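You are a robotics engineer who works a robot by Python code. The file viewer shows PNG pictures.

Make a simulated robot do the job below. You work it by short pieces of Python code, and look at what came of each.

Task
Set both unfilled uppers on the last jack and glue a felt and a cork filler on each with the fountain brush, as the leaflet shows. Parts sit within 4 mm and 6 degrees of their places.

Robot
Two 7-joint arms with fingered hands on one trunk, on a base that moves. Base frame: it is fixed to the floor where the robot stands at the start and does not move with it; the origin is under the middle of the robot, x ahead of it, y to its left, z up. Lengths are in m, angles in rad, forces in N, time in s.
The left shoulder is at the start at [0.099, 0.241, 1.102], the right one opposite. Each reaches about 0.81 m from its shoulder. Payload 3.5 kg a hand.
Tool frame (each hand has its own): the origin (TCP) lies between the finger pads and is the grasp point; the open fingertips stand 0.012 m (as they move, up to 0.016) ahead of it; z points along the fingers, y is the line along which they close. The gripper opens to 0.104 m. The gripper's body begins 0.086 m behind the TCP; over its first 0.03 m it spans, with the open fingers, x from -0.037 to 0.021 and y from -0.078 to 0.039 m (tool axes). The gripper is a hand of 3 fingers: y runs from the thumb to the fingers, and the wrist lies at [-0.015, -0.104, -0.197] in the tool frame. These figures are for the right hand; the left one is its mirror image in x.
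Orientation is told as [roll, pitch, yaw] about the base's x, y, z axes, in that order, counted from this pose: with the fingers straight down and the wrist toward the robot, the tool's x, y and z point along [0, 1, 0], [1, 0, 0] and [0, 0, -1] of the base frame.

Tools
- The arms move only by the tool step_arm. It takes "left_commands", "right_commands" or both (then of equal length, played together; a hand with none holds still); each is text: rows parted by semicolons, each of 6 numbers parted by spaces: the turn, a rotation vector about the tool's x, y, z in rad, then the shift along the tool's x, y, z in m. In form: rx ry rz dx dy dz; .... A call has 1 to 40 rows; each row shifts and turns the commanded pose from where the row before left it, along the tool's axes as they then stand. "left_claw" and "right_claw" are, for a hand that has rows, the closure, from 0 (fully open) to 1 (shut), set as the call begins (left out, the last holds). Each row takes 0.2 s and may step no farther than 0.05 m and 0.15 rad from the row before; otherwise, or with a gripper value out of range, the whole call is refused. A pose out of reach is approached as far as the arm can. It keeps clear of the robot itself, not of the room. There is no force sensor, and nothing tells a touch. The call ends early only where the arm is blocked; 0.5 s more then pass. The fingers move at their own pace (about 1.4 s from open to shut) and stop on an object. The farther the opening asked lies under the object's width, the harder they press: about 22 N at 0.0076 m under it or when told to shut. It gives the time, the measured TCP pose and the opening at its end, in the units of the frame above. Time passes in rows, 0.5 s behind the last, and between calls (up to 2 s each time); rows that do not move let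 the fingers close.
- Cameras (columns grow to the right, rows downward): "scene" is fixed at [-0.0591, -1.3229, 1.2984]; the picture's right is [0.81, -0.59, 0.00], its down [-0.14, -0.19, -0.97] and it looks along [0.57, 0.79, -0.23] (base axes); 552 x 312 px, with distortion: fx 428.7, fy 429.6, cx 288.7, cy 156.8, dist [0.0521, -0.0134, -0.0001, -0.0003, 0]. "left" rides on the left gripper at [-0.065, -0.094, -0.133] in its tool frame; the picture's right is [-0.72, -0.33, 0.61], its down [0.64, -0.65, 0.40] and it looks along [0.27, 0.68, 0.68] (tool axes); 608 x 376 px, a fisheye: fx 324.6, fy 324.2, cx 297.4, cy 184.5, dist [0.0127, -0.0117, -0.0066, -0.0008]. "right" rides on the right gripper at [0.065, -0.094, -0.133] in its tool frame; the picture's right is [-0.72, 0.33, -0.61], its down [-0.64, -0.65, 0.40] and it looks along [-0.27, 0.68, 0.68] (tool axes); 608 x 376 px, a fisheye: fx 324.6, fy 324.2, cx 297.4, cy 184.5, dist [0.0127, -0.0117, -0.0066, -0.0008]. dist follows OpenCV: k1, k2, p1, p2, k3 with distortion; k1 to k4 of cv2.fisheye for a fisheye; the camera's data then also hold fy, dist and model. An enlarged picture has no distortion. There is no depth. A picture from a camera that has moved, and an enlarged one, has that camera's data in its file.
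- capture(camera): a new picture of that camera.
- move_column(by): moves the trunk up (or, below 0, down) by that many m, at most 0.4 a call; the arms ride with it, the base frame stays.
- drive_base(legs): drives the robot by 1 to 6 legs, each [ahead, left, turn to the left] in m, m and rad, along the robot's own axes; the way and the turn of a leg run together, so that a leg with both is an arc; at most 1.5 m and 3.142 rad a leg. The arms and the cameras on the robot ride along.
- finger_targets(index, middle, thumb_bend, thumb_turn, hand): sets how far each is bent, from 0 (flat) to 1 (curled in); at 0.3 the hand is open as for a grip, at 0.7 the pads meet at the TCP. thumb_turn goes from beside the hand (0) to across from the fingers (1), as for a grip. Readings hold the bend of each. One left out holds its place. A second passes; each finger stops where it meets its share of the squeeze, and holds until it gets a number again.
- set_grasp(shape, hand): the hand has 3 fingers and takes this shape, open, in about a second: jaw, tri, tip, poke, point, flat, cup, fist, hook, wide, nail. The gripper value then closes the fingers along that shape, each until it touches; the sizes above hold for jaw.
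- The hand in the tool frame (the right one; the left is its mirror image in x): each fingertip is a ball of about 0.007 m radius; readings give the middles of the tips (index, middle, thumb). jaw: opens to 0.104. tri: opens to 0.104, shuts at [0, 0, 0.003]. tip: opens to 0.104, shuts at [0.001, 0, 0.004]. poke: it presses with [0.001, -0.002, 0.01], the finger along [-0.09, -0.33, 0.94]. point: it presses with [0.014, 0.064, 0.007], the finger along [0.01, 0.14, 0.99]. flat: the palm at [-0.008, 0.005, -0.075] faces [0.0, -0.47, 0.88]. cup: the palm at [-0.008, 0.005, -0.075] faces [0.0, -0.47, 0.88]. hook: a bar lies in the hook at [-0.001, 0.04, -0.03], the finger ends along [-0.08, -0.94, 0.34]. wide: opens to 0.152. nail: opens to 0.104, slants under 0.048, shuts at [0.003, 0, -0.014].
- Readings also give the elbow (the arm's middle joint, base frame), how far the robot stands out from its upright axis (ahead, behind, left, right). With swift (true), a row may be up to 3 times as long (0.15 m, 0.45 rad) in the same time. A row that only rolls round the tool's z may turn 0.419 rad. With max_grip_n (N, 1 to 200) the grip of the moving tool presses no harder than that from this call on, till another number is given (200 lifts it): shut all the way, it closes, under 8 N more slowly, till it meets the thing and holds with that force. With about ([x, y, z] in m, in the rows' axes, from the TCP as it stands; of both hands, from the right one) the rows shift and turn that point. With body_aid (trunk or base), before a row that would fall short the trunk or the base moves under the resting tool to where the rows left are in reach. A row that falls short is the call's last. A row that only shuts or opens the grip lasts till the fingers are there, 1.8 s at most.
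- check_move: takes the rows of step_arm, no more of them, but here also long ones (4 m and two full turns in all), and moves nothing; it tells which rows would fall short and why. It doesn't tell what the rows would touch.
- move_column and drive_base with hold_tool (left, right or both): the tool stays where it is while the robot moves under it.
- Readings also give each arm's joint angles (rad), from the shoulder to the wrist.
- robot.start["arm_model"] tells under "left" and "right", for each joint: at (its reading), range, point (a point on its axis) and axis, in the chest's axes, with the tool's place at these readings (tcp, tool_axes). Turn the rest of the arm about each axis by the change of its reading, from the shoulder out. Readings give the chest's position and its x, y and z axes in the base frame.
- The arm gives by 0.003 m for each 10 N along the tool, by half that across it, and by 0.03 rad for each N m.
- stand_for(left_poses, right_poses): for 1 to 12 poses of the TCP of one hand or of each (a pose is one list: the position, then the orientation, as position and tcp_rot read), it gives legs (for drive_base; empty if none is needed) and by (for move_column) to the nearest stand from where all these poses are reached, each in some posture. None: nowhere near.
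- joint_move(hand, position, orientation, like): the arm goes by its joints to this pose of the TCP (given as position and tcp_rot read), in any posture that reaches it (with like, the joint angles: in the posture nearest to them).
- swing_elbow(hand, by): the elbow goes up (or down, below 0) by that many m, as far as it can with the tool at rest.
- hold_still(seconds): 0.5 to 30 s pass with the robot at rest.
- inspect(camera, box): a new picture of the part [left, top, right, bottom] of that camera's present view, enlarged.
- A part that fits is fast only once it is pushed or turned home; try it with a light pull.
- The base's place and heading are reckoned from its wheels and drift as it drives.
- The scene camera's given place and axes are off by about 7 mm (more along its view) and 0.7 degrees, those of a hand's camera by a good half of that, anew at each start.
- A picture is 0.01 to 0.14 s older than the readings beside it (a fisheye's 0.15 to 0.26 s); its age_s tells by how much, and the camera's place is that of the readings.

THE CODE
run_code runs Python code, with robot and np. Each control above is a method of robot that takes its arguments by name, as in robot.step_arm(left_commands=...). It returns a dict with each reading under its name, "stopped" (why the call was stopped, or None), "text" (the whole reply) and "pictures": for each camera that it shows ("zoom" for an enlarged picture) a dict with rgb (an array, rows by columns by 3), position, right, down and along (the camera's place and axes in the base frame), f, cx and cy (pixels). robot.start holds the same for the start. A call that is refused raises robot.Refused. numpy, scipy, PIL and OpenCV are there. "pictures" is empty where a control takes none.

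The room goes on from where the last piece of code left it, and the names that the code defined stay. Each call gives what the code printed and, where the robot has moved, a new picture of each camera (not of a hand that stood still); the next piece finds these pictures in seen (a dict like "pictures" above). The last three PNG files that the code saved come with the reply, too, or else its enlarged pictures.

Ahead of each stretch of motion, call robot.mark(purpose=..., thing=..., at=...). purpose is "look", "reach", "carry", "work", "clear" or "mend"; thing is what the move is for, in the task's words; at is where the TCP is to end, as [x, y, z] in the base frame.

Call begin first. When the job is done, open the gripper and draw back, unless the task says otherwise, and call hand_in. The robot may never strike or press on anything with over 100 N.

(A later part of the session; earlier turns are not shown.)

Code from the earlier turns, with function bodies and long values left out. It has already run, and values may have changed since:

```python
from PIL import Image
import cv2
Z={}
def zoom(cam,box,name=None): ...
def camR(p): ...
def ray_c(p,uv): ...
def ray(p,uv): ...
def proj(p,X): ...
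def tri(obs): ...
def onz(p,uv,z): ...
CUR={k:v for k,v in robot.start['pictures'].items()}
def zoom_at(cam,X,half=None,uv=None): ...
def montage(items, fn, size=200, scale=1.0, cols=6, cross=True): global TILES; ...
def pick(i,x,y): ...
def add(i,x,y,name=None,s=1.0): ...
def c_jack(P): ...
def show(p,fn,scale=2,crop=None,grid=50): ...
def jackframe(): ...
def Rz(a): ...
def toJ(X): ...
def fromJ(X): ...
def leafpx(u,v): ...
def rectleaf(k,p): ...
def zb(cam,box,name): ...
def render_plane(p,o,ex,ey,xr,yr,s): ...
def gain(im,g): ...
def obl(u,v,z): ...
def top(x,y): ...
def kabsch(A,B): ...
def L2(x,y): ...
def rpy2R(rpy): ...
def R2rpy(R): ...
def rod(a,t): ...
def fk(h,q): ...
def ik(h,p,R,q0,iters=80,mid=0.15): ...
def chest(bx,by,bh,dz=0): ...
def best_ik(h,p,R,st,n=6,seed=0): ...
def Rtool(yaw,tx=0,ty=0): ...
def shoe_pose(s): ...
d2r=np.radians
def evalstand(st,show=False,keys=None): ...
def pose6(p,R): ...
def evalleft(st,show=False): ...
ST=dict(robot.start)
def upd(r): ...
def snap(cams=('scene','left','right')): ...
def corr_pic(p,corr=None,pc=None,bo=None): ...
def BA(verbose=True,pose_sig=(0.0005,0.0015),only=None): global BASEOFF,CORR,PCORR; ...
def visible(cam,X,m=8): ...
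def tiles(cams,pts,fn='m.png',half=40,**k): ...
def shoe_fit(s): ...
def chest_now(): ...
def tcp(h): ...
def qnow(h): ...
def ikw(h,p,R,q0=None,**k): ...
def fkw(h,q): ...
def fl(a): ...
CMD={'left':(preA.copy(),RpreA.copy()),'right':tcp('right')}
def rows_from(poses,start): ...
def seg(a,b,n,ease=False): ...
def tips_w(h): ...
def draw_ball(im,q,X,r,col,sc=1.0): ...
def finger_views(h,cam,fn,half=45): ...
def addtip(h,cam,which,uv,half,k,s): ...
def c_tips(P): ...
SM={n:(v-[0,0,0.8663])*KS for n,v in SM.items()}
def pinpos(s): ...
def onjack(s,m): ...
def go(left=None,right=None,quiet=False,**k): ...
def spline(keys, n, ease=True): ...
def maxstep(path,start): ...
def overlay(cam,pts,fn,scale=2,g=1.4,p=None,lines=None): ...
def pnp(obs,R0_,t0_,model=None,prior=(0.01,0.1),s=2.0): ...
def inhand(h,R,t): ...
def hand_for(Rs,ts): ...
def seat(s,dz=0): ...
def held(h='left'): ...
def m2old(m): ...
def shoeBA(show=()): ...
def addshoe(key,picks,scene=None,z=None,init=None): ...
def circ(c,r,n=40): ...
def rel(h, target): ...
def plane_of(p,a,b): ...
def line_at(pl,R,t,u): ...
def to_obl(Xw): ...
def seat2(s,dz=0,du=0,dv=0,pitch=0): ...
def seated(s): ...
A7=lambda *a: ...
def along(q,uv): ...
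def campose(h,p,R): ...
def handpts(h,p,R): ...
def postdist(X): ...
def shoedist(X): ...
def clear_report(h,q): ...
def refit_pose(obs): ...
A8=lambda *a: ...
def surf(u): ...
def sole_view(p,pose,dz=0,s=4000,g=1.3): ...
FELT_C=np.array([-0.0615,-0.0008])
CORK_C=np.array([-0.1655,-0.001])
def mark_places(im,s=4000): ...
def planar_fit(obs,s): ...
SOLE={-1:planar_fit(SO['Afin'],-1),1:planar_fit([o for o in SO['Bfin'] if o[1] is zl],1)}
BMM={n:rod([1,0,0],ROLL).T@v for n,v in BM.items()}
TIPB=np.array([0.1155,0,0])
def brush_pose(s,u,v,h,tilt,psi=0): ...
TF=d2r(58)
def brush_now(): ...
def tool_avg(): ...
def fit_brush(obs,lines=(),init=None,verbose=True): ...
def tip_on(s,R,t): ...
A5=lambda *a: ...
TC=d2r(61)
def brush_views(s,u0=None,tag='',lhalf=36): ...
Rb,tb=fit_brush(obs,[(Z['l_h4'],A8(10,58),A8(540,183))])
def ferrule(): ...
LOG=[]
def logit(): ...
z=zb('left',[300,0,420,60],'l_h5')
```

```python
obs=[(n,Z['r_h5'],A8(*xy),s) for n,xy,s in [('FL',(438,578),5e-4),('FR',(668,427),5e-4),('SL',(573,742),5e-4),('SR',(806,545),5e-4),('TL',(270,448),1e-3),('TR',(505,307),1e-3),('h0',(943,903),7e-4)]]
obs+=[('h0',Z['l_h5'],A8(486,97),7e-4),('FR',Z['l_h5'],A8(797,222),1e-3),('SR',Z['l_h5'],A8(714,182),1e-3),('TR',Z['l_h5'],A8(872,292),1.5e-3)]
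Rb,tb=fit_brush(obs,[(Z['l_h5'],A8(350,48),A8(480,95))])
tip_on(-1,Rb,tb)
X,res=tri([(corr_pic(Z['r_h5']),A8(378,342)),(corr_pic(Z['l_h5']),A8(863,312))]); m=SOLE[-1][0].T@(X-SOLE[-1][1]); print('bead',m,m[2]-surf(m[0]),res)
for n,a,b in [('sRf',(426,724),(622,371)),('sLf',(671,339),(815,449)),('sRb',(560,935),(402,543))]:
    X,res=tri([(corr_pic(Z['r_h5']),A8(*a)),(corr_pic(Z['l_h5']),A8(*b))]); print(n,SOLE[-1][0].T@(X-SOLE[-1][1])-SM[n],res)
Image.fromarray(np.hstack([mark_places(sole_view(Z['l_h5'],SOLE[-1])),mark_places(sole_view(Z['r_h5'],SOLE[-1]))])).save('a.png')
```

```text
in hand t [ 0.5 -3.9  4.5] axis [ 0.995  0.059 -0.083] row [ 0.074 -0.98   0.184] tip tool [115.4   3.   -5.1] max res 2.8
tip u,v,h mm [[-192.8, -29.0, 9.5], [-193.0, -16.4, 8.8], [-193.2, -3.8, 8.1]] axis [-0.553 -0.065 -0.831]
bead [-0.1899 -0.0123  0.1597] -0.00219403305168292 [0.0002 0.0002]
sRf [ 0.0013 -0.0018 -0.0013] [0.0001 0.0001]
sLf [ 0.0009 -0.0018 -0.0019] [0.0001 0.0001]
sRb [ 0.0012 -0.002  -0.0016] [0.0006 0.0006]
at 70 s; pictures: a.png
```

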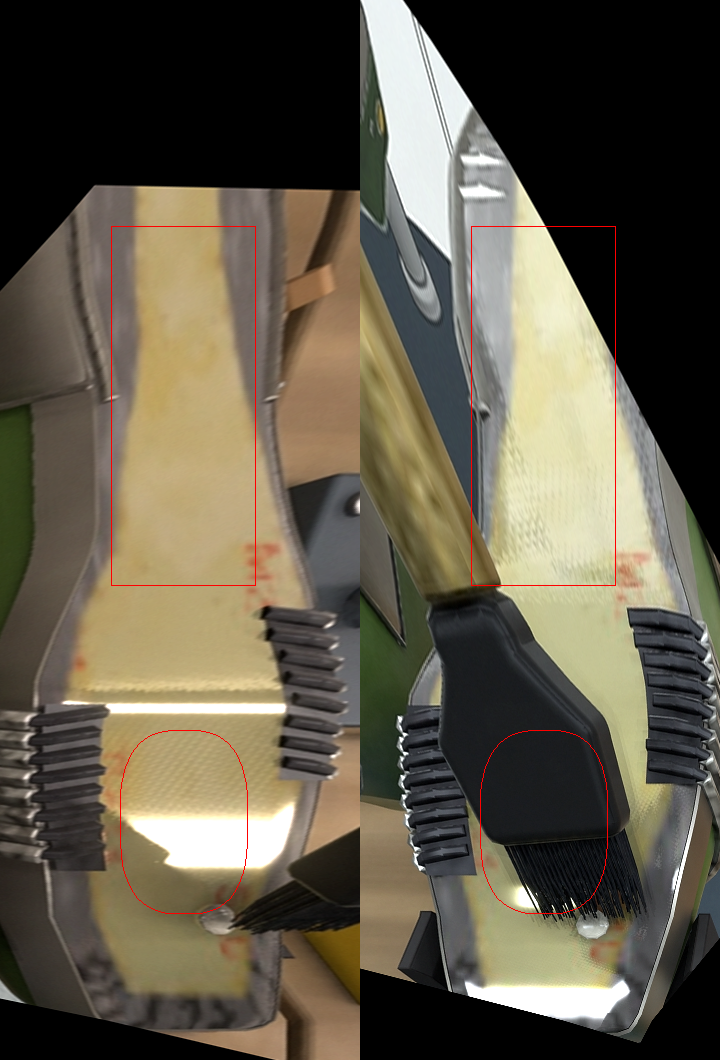

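```python
OFF=SOLE[-1][0]@np.array([0.0011,-0.0019,-0.0016])
BH_R,BH_t=inhand('right',Rb,tb-OFF); print(BH_t)
tgt=rel('right',brush_pose(-1,-0.183,CORK_C[1],0.003,TC))
path=seg(CMD['right'],tgt,5,'out')
robot.mark(purpose='work',thing='glue for the cork and felt fillers on the right upper',at=fl(brush_pose(-1,-0.019,0,0,TF)[0]))
go(right=path+[path[-1]]); print(ST['right_fingertips'])
def brush_look():
    snap(('right','left')); Rb,tb=brush_now(); tip=tb+Rb@TIPB
    zr=zb('right',[55,35,255,235],'br_r'); overlay('right',{n:tb+Rb@BMM[n] for n in BMM},'a.png',scale=1.8,p=zr,g=1.3)
    u,v=proj(corr_pic(CUR['left']),tip-0.025*Rb[:,0])[0]; l=int(np.clip(u-60,0,488)); t=int(np.clip(v-25,0,316))
    zl=zb('left',[l,t,l+120,t+60],'br_l'); overlay('left',{n:tb+Rb@BMM[n] for n in BMM},'b.png',scale=1.8,p=zl,g=1.2)
brush_look()
```

```text
[-0.0006 -0.0025  0.0025]
right t 72.1 at [ 0.6057 -0.414   1.1347] err mm [0.6 1.2 0.4] rot deg [-0.24 -0.04  0.04] open 0.009 q [2.1, 0.698, -1.267, 2.386, 1.009, -1.353, -0.141] elbow [0.4078, -0.7276, 1.1857]
[[0.0056, 0.0105, 0.0035], [-0.0106, 0.01, 0.0046], [0.0008, -0.0135, 0.0029]]
at 72 s; pictures: scene, right, a.png, b.png
```

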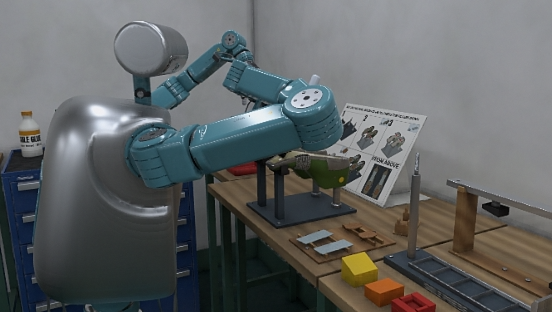

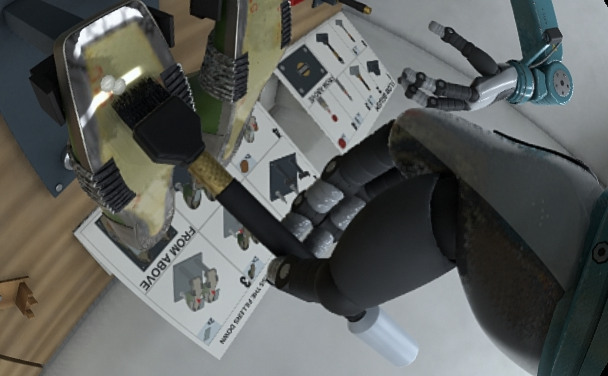

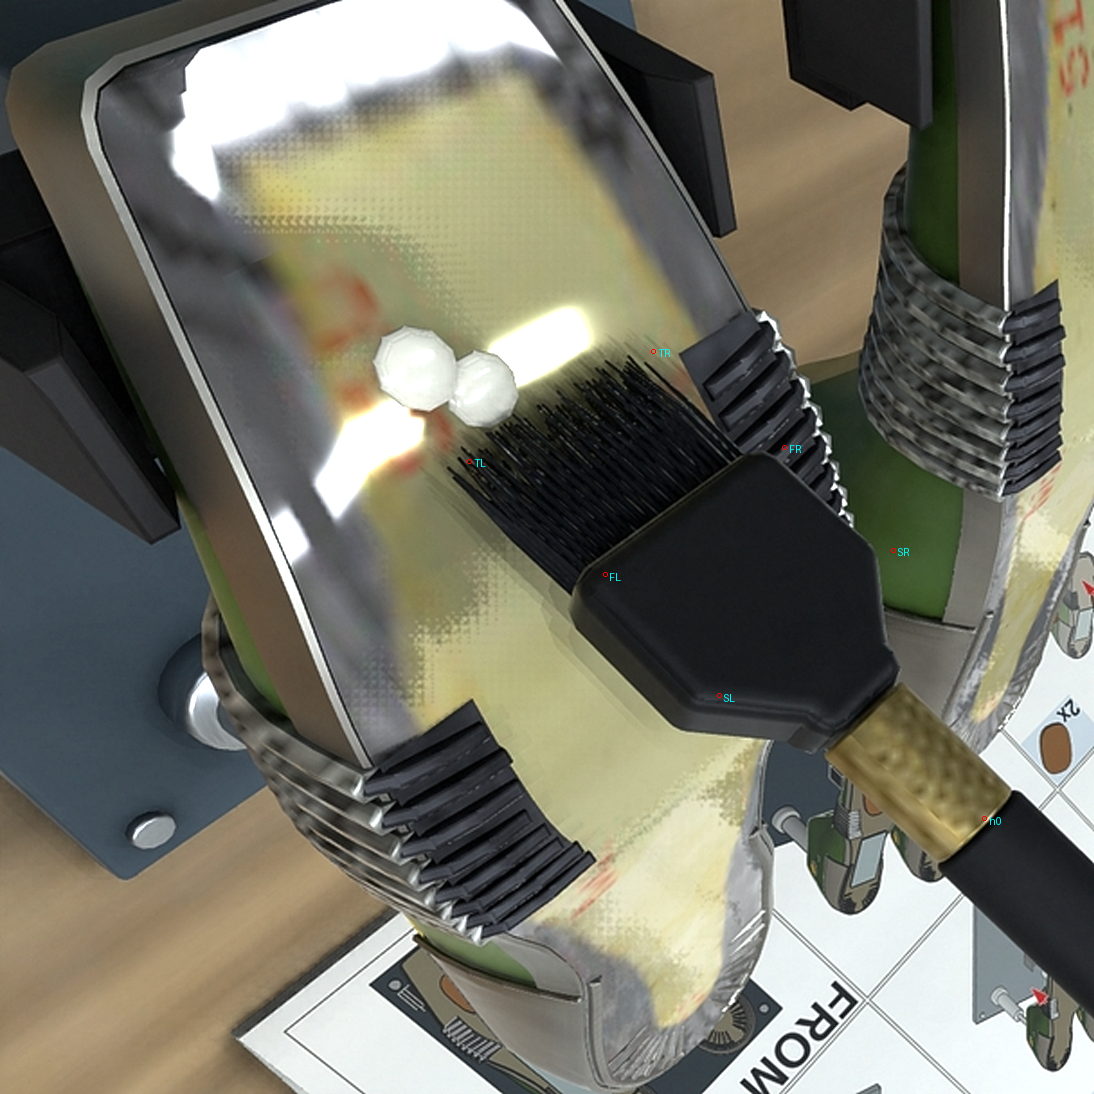

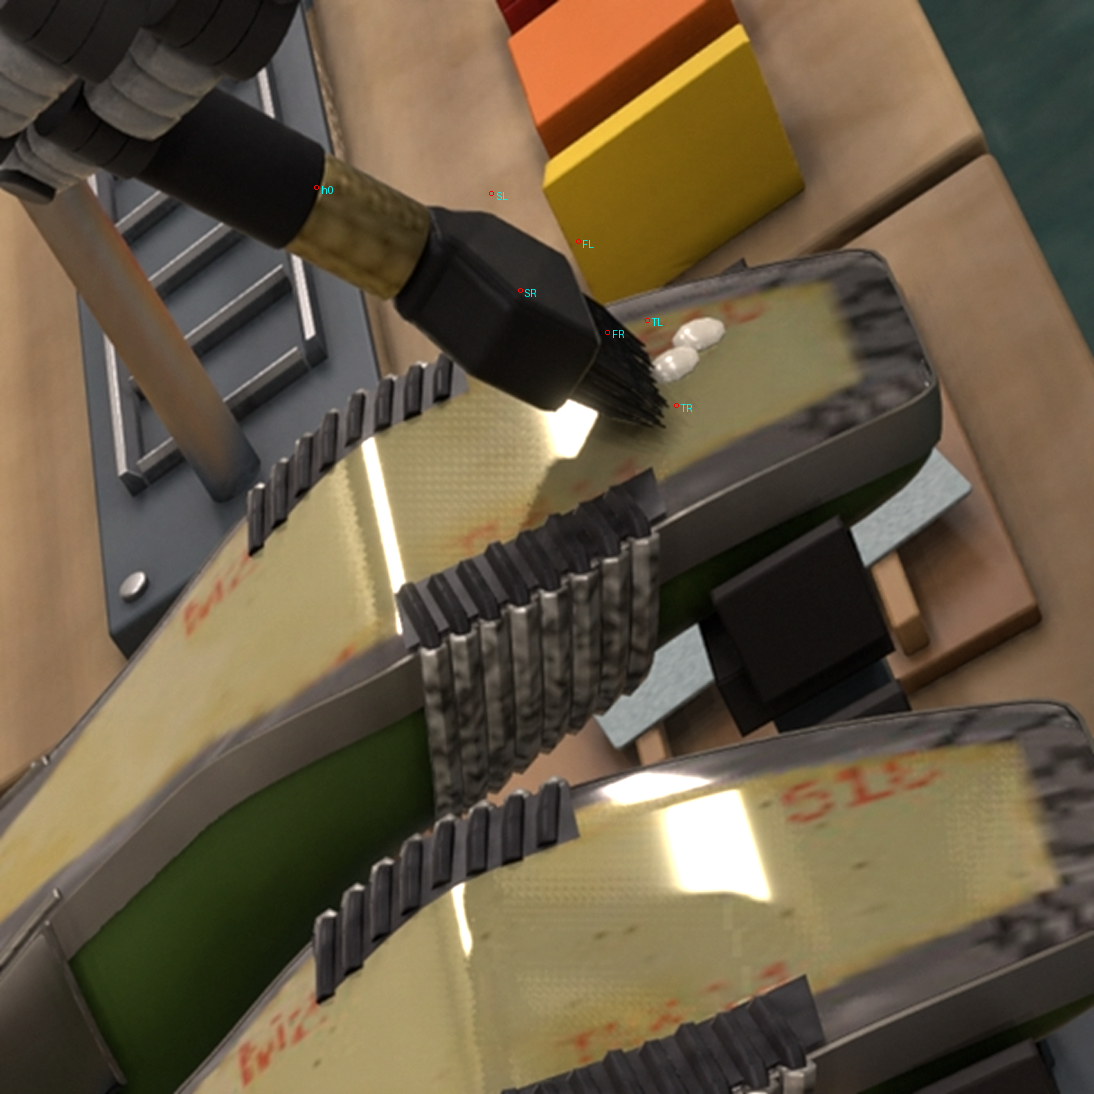

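```python
def lane(s,pts,step=0.0055,tilt=None):
    # pts: (u,v,h,tilt deg); rows of even length
    pts=np.array(pts,float); d=np.r_[0,np.cumsum(np.linalg.norm(np.diff(pts[:,:3],axis=0),axis=1))]; n=max(1,int(np.ceil(d[-1]/step)))
    x=np.arange(1,n+1)/n*d[-1]; P=np.array([np.interp(x,d,pts[:,k]) for k in range(4)]).T
    return [brush_pose(s,u,v,h,d2r(t)) for u,v,h,t in P]
def shift(path,off): return [(p+off,R) for p,R in path]
TRK=CMD['right'][0]-tcp('right')[0]; print(TRK)
vc=CORK_C[1]
path=lane(-1,[(-0.183,vc,0.003,61),(-0.150,vc,0.003,61)])+lane(-1,[(-0.150,vc,0.003,61),(-0.149,vc,0.019,61)],0.009)+lane(-1,[(-0.149,vc,0.019,61),(-0.101,vc,0.019,56)],0.016)
path=shift(path,TRK)
go(right=path+[path[-1]]); print(ST['right_fingertips'])
brush_look()
zl=zb('left',[275,0,465,150],'l_soles'); Image.fromarray(np.hstack([mark_places(sole_view(zl,SOLE[-1])),mark_places(sole_view(Z['br_l'],SOLE[-1])),mark_places(sole_view(Z['br_r'],SOLE[-1]))])).save('c.png')
```

```text
[-0.0006 -0.0012 -0.0004]
right t 75.3 at [ 0.6949 -0.4265  1.1457] err mm [-0.4 -0.2 -1.1] rot deg [-0.14 -0.02 -0.07] open 0.0088 q [2.072, 0.642, -1.299, 1.991, 1.122, -1.182, -0.433] elbow [0.4189, -0.7176, 1.1771]
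[[0.0056, 0.0105, 0.0035], [-0.0106, 0.01, 0.0046], [-0.0002, -0.0136, 0.0031]]
at 75 s; pictures: scene, right, a.png, b.png, c.png
```

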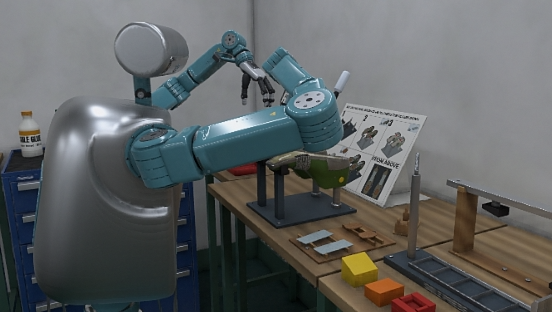

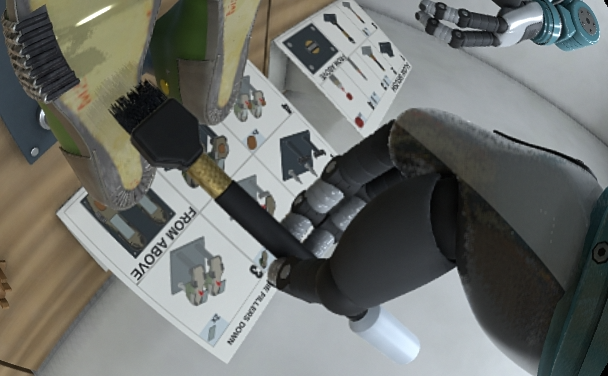

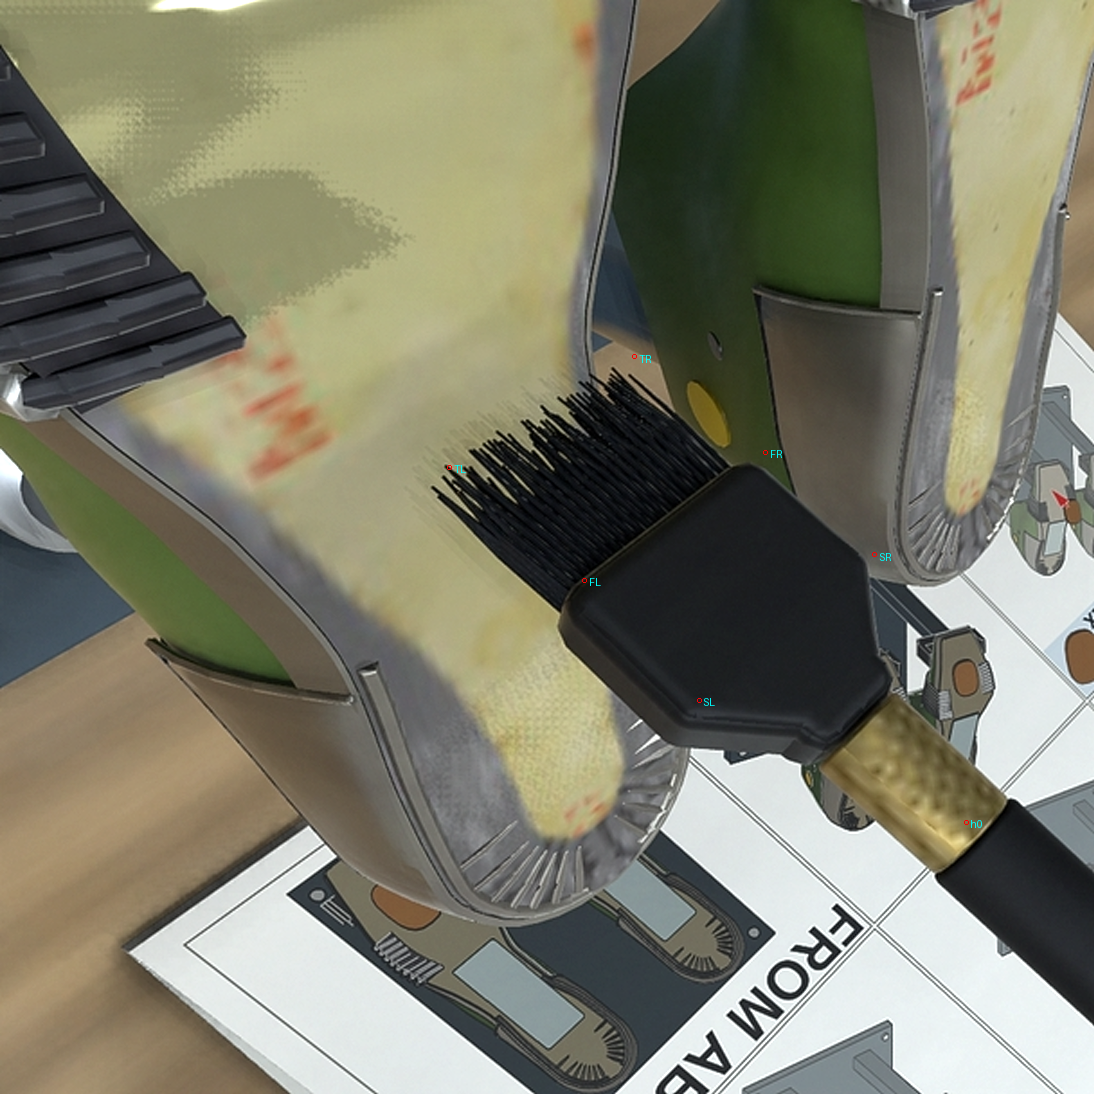

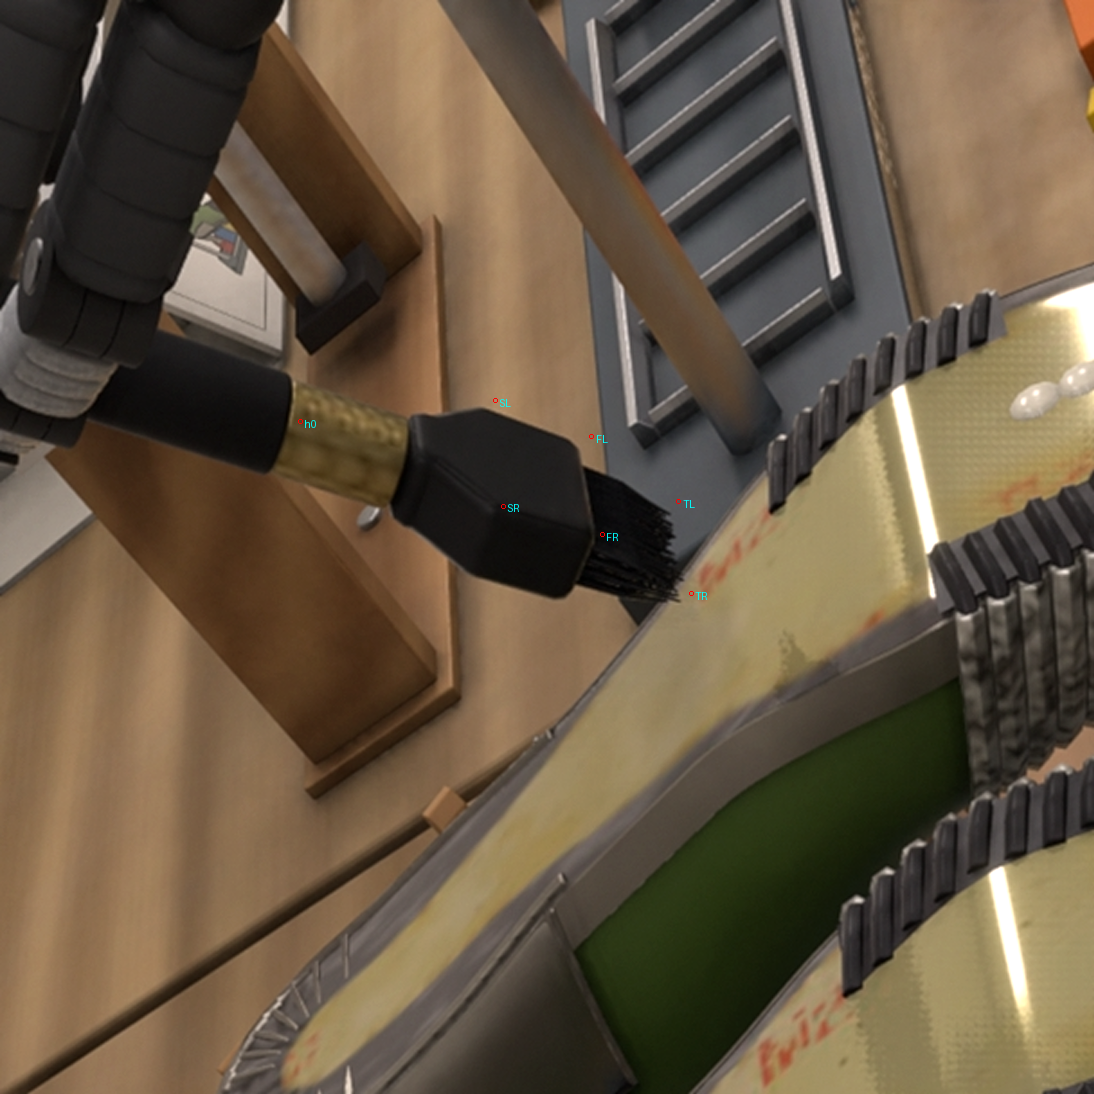

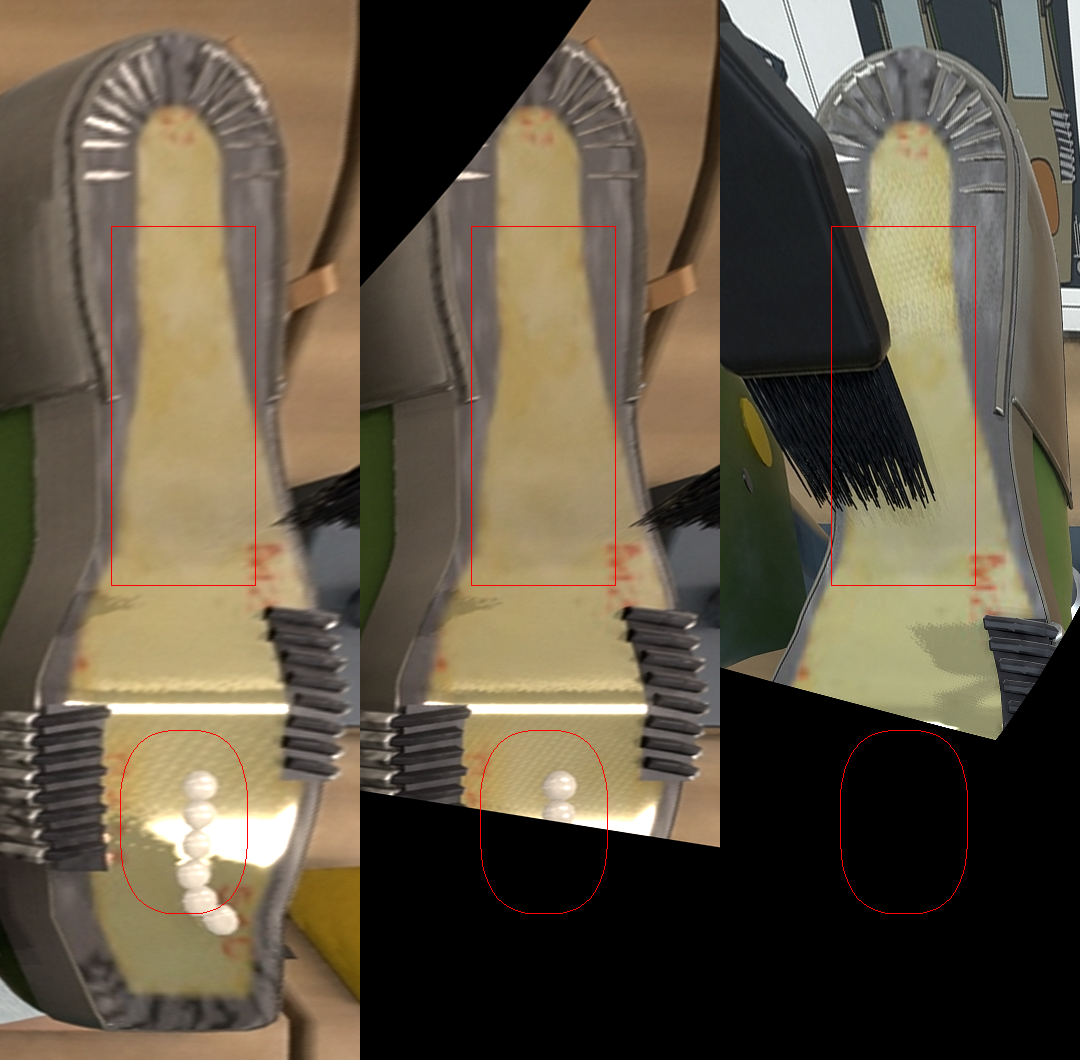

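```python
vf=FELT_C[1]+0.001; vc=CORK_C[1]+0.001; HB=0.003; HU=0.019
p1=lane(-1,[(-0.101,vf-0.001,HU,56),(-0.101,vf,HB,56)],0.008)+lane(-1,[(-0.101,vf,HB,56),(-0.020,vf,HB,56)],0.0065)+lane(-1,[(-0.020,vf,HB,56),(-0.020,vf,HU,56)],0.009)
p1=shift(p1,TRK)
go(right=p1)
aL=shift([brush_pose(1,-0.022,vf,HU,d2r(56))],TRK)[0]
mid=((CMD['right'][0]+aL[0])/2+[0,0,0.008],aL[1])
p2=spline([CMD['right'],mid,aL],7)
robot.mark(purpose='work',thing='glue for the felt and cork fillers on the left upper',at=fl(brush_pose(1,-0.183,0,0,TC)[0]))
go(right=p2+[p2[-1]]); print(ST['right_fingertips'])
brush_look()
def soles_pic(fn='c.png'):
    zl=zb('left',[275,0,465,150],'l_soles'); Image.fromarray(np.hstack([mark_places(sole_view(zl,SOLE[1])),mark_places(sole_view(zl,SOLE[-1]))])).save(fn)
soles_pic()
```

```text
right t 79.4 at [ 0.7742 -0.4343  1.1273] err mm [-1.7  0.9 -0.5] rot deg [-0.14 -0.02 -0.07] open 0.0087 q [2.007, 0.552, -1.354, 1.695, 1.112, -1.019, -0.623] elbow [0.4426, -0.6933, 1.161]
right t 81.1 at [ 0.7873 -0.3189  1.1279] err mm [-2.   1.1 -0.4] rot deg [-0.23  0.06  0.07] open 0.0087 q [2.046, 0.208, -1.398, 1.484, 0.998, -1.07, -0.464] elbow [0.4802, -0.5963, 1.1793]
[[0.0056, 0.0105, 0.0035], [-0.0109, 0.0097, 0.0048], [-0.0002, -0.0136, 0.0031]]
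at 81 s; pictures: scene, right, a.png, b.png, c.png
```

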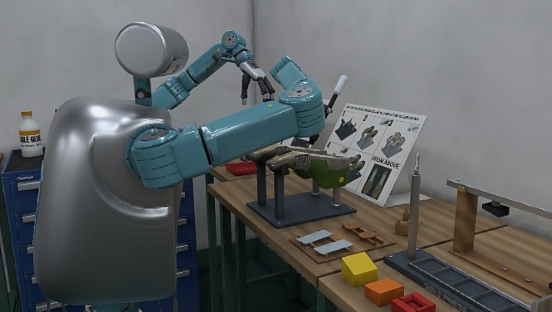

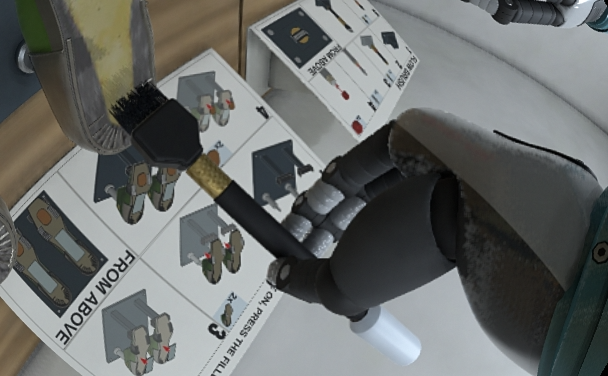

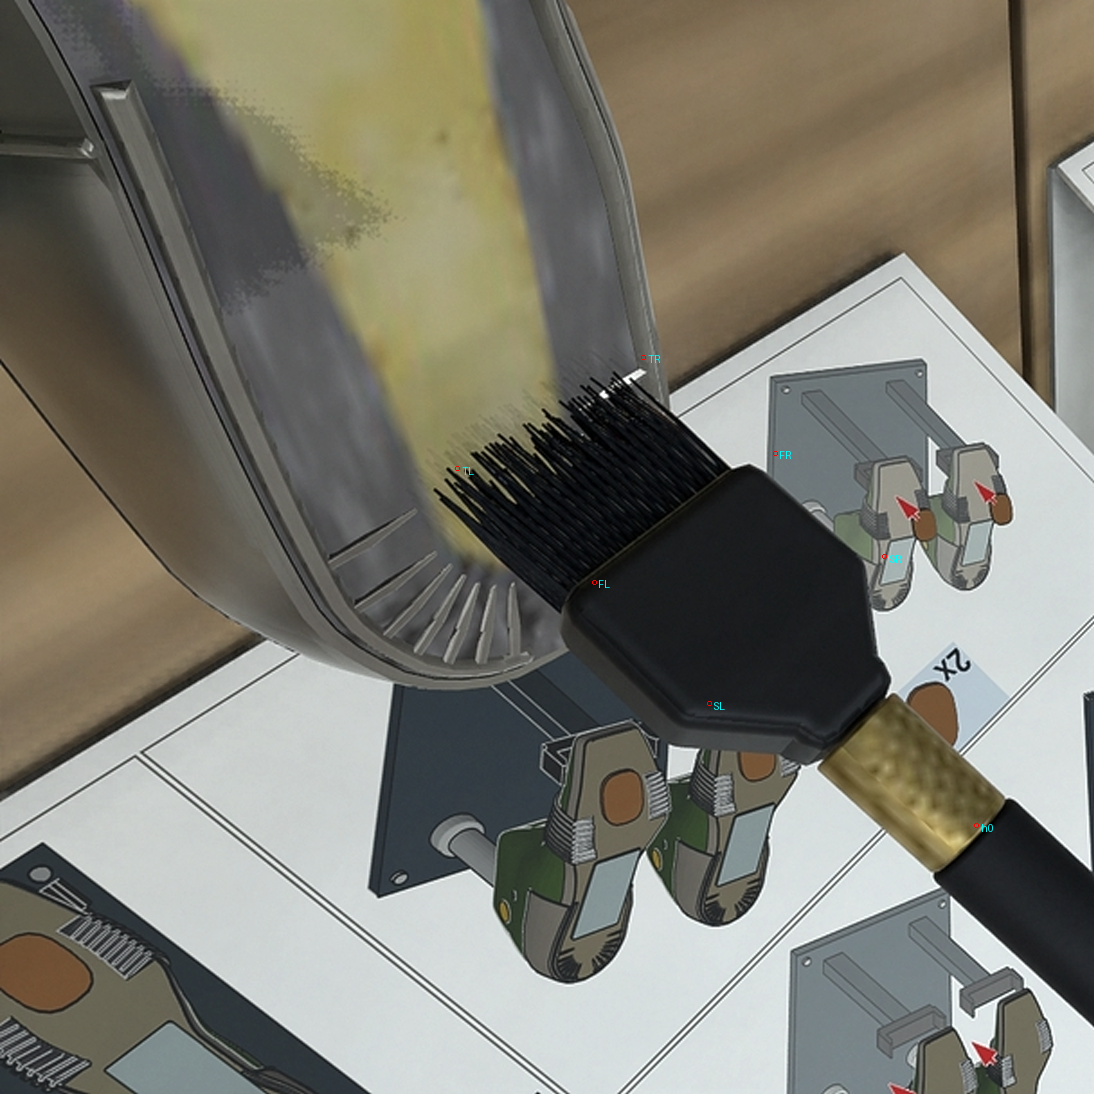

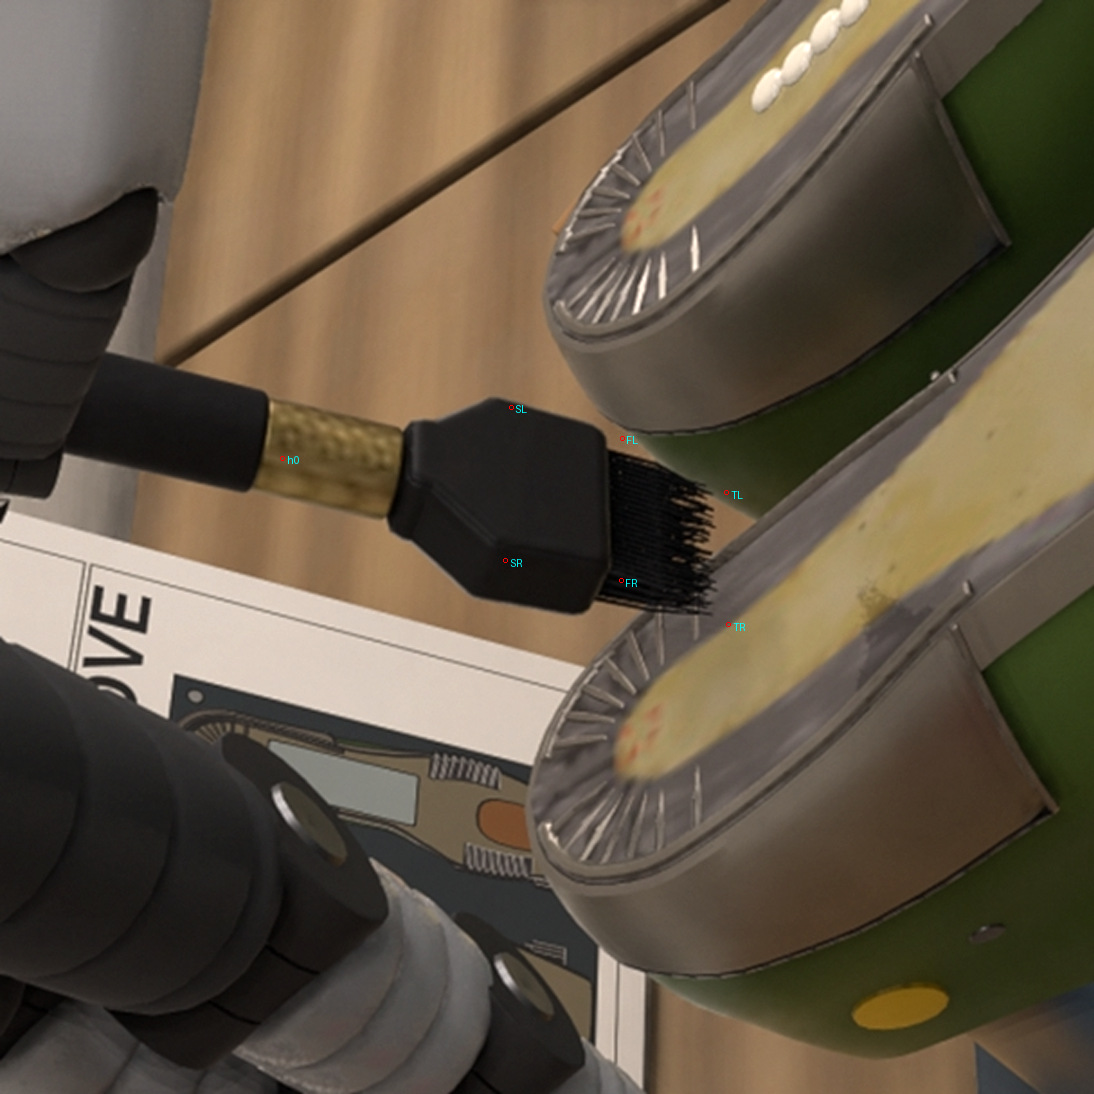

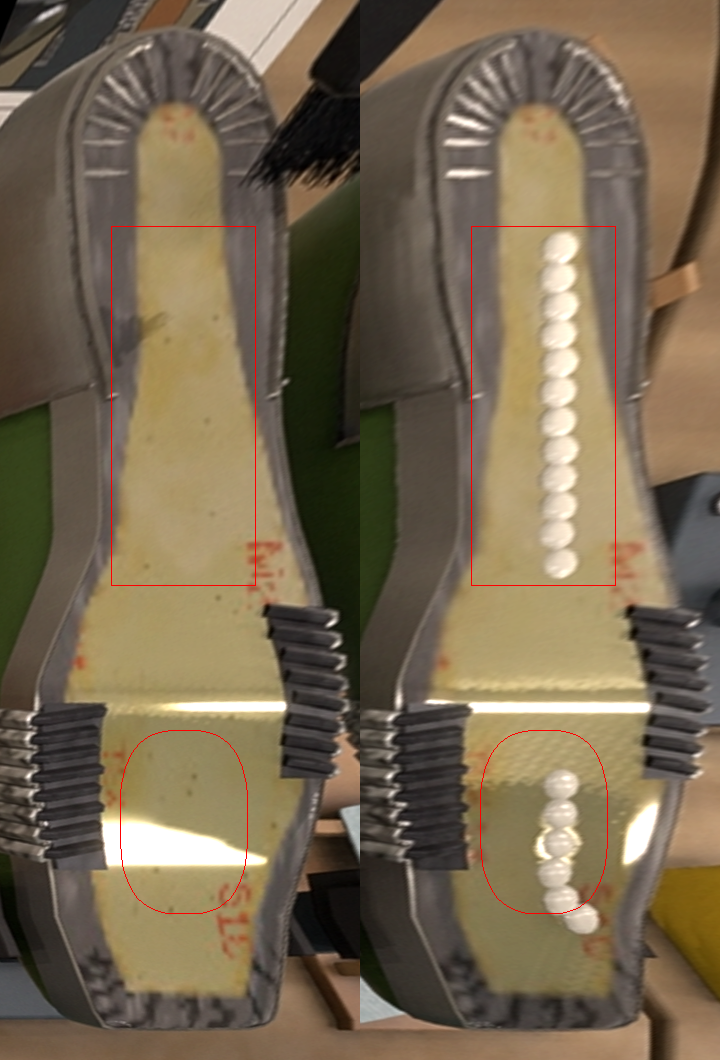

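```python
DV=0.0035; vf=FELT_C[1]+DV; vc=CORK_C[1]+DV; ST_=0.007
def hop(s,a,b):
    return lane(s,[a,(a[0],a[1],HU,a[3])],0.009)+lane(s,[(a[0],a[1],HU,a[3]),(b[0],b[1],HU,b[3])],0.018)+lane(s,[(b[0],b[1],HU,b[3]),b],0.009)
p=lane(1,[(-0.022,vf,HU,56),(-0.0225,vf,HB,56)],0.008)+lane(1,[(-0.0225,vf,HB,56),(-0.103,vf,HB,56)],ST_)
p+=hop(1,(-0.103,vf,HB,56),(-0.149,vc,HB,60))
p+=lane(1,[(-0.149,vc,HB,60),(-0.181,vc,HB,60),(-0.178,vc+0.009,HB,60),(-0.152,vc+0.009,HB,60)],0.006)
p+=lane(1,[(-0.152,vc+0.009,HB,60),(-0.152,vc+0.009,HU,60)],0.009)+lane(1,[(-0.152,vc+0.009,HU,60),(-0.101,vf+0.010,HU,56)],0.018)
p=shift(p,TRK); print(len(p),maxstep(p,CMD['right']))
go(right=p+[p[-1]]); print(ST['right_fingertips'])
brush_look(); soles_pic()
```

```text
39 (np.float64(0.01991653818766573), np.float64(0.02327105669325786))
right t 89.5 at [ 0.7123 -0.2967  1.1469] err mm [-0.5  0.1  0.2] rot deg [-0.28 -0.1  -0.24] open 0.0082 q [2.126, 0.22, -1.361, 1.735, 0.993, -1.253, -0.264] elbow [0.4724, -0.6017, 1.2015]
[[0.007, 0.0122, 0.0042], [-0.0105, 0.0082, 0.0044], [0.0033, -0.0129, 0.0032]]
at 89 s; pictures: scene, right, a.png, b.png, c.png
```

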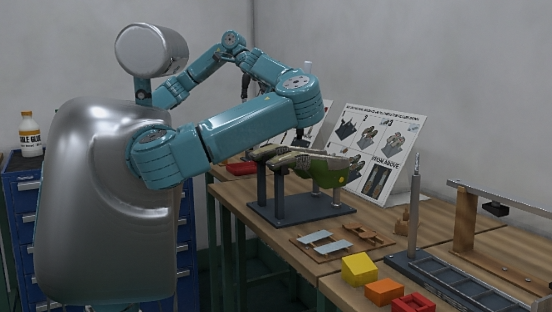

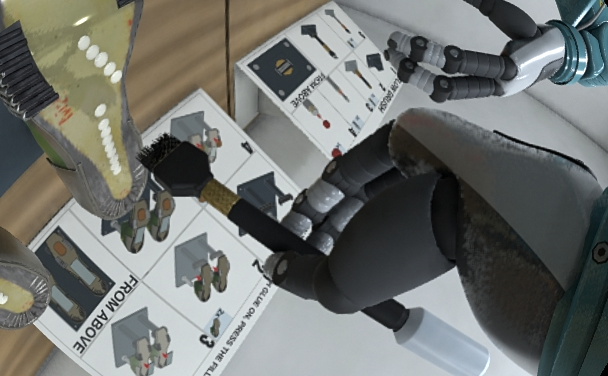

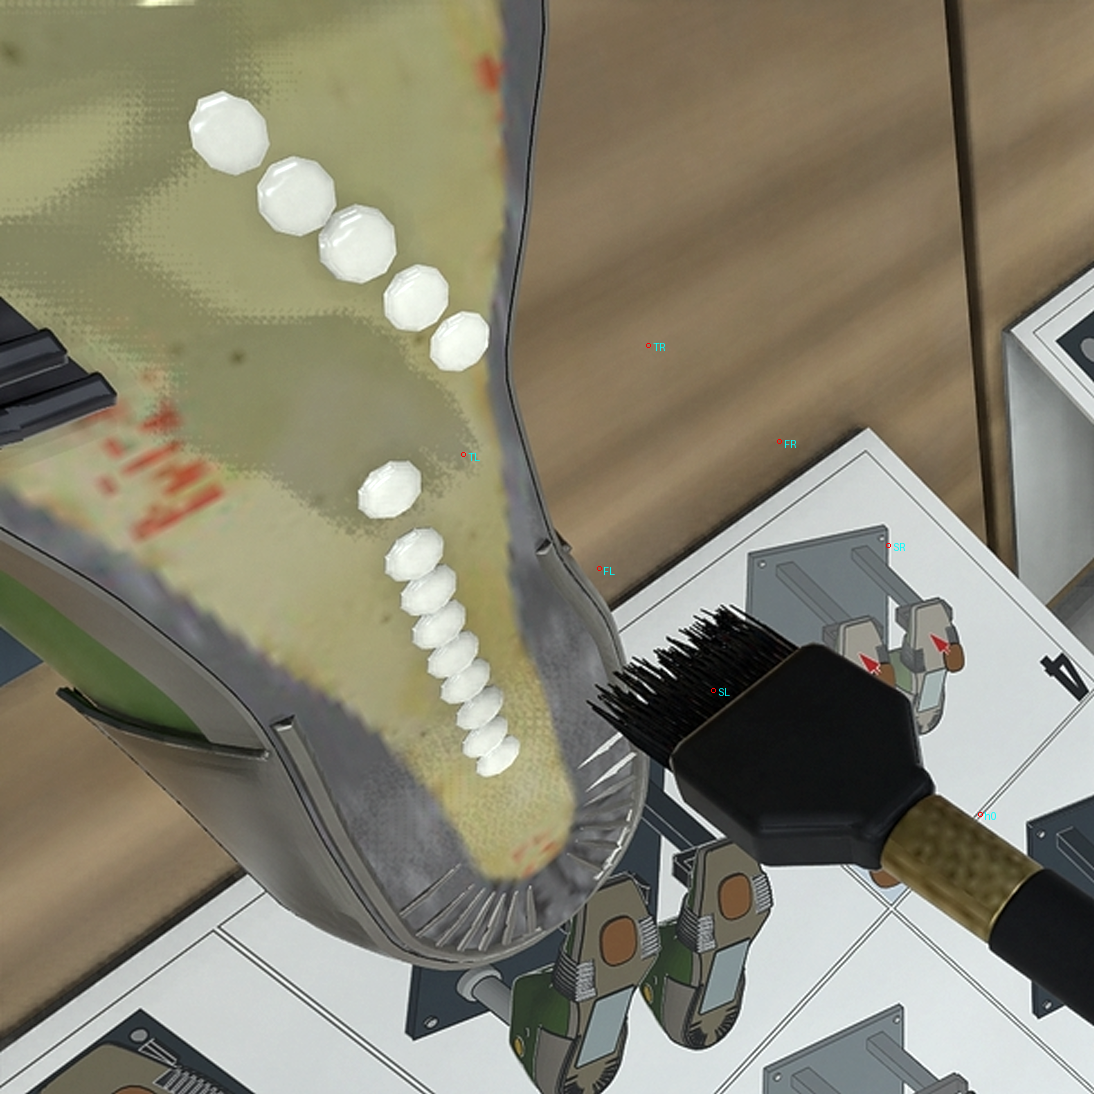

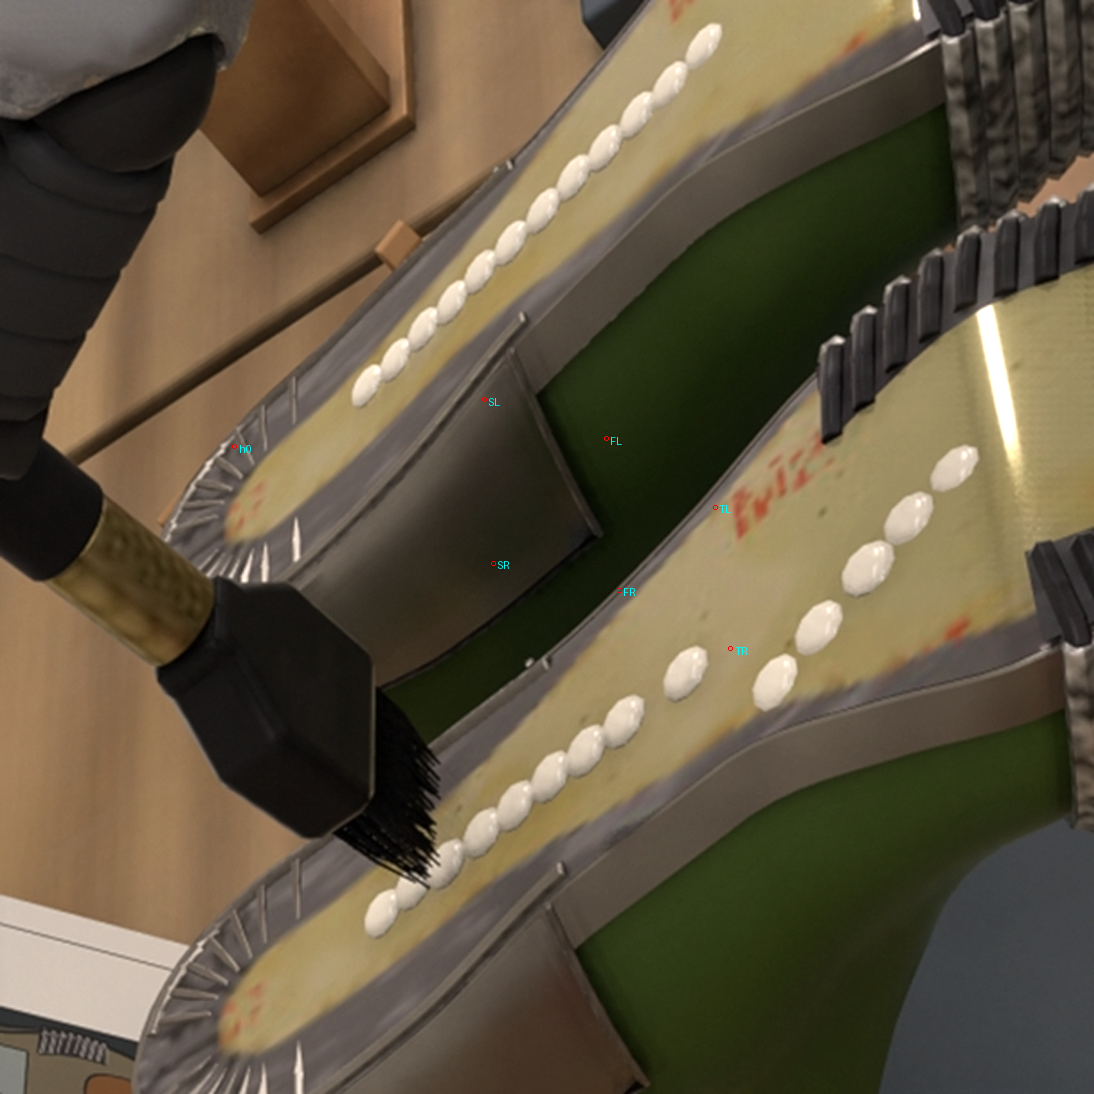

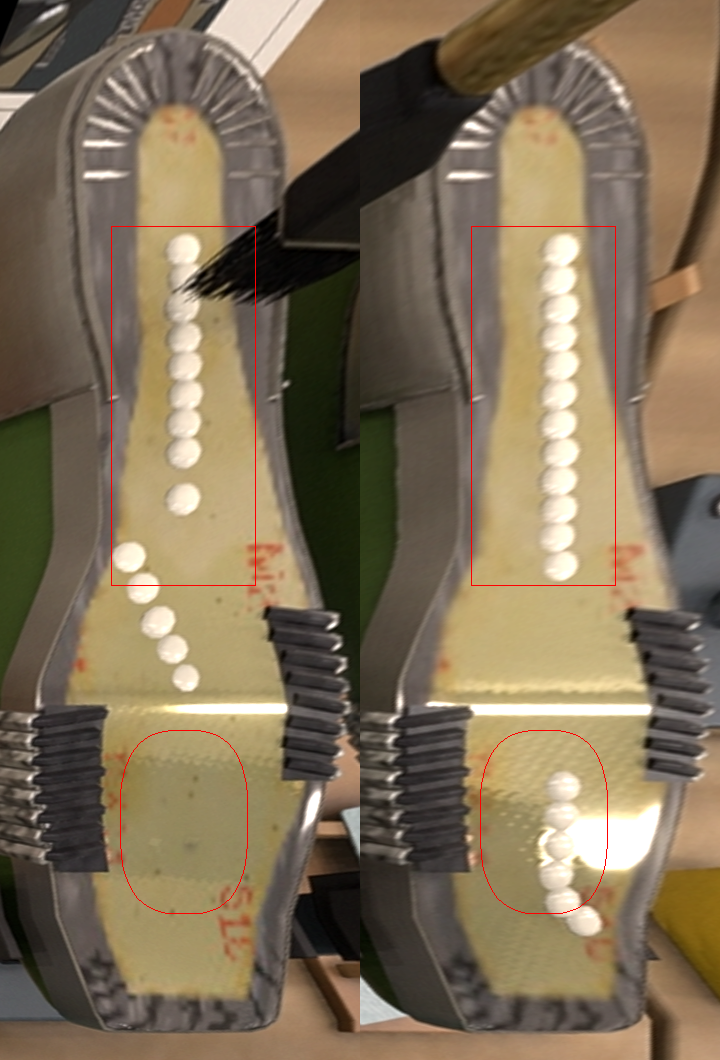

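```python
z=zb('right',[125,115,265,255],'r_h6'); show(gain(z['rgb'],2.0),'a.png',scale=1.5)
z=zb('right',[225,165,500,376],'r_h7'); show(gain(z['rgb'],1.2),'b.png',scale=1.8)
z=zb('left',[170,0,370,130],'l_h6'); show(gain(z['rgb'],1.6),'c.png',scale=1.8)
```

```text
at 89 s; pictures: a.png, b.png, c.png
```

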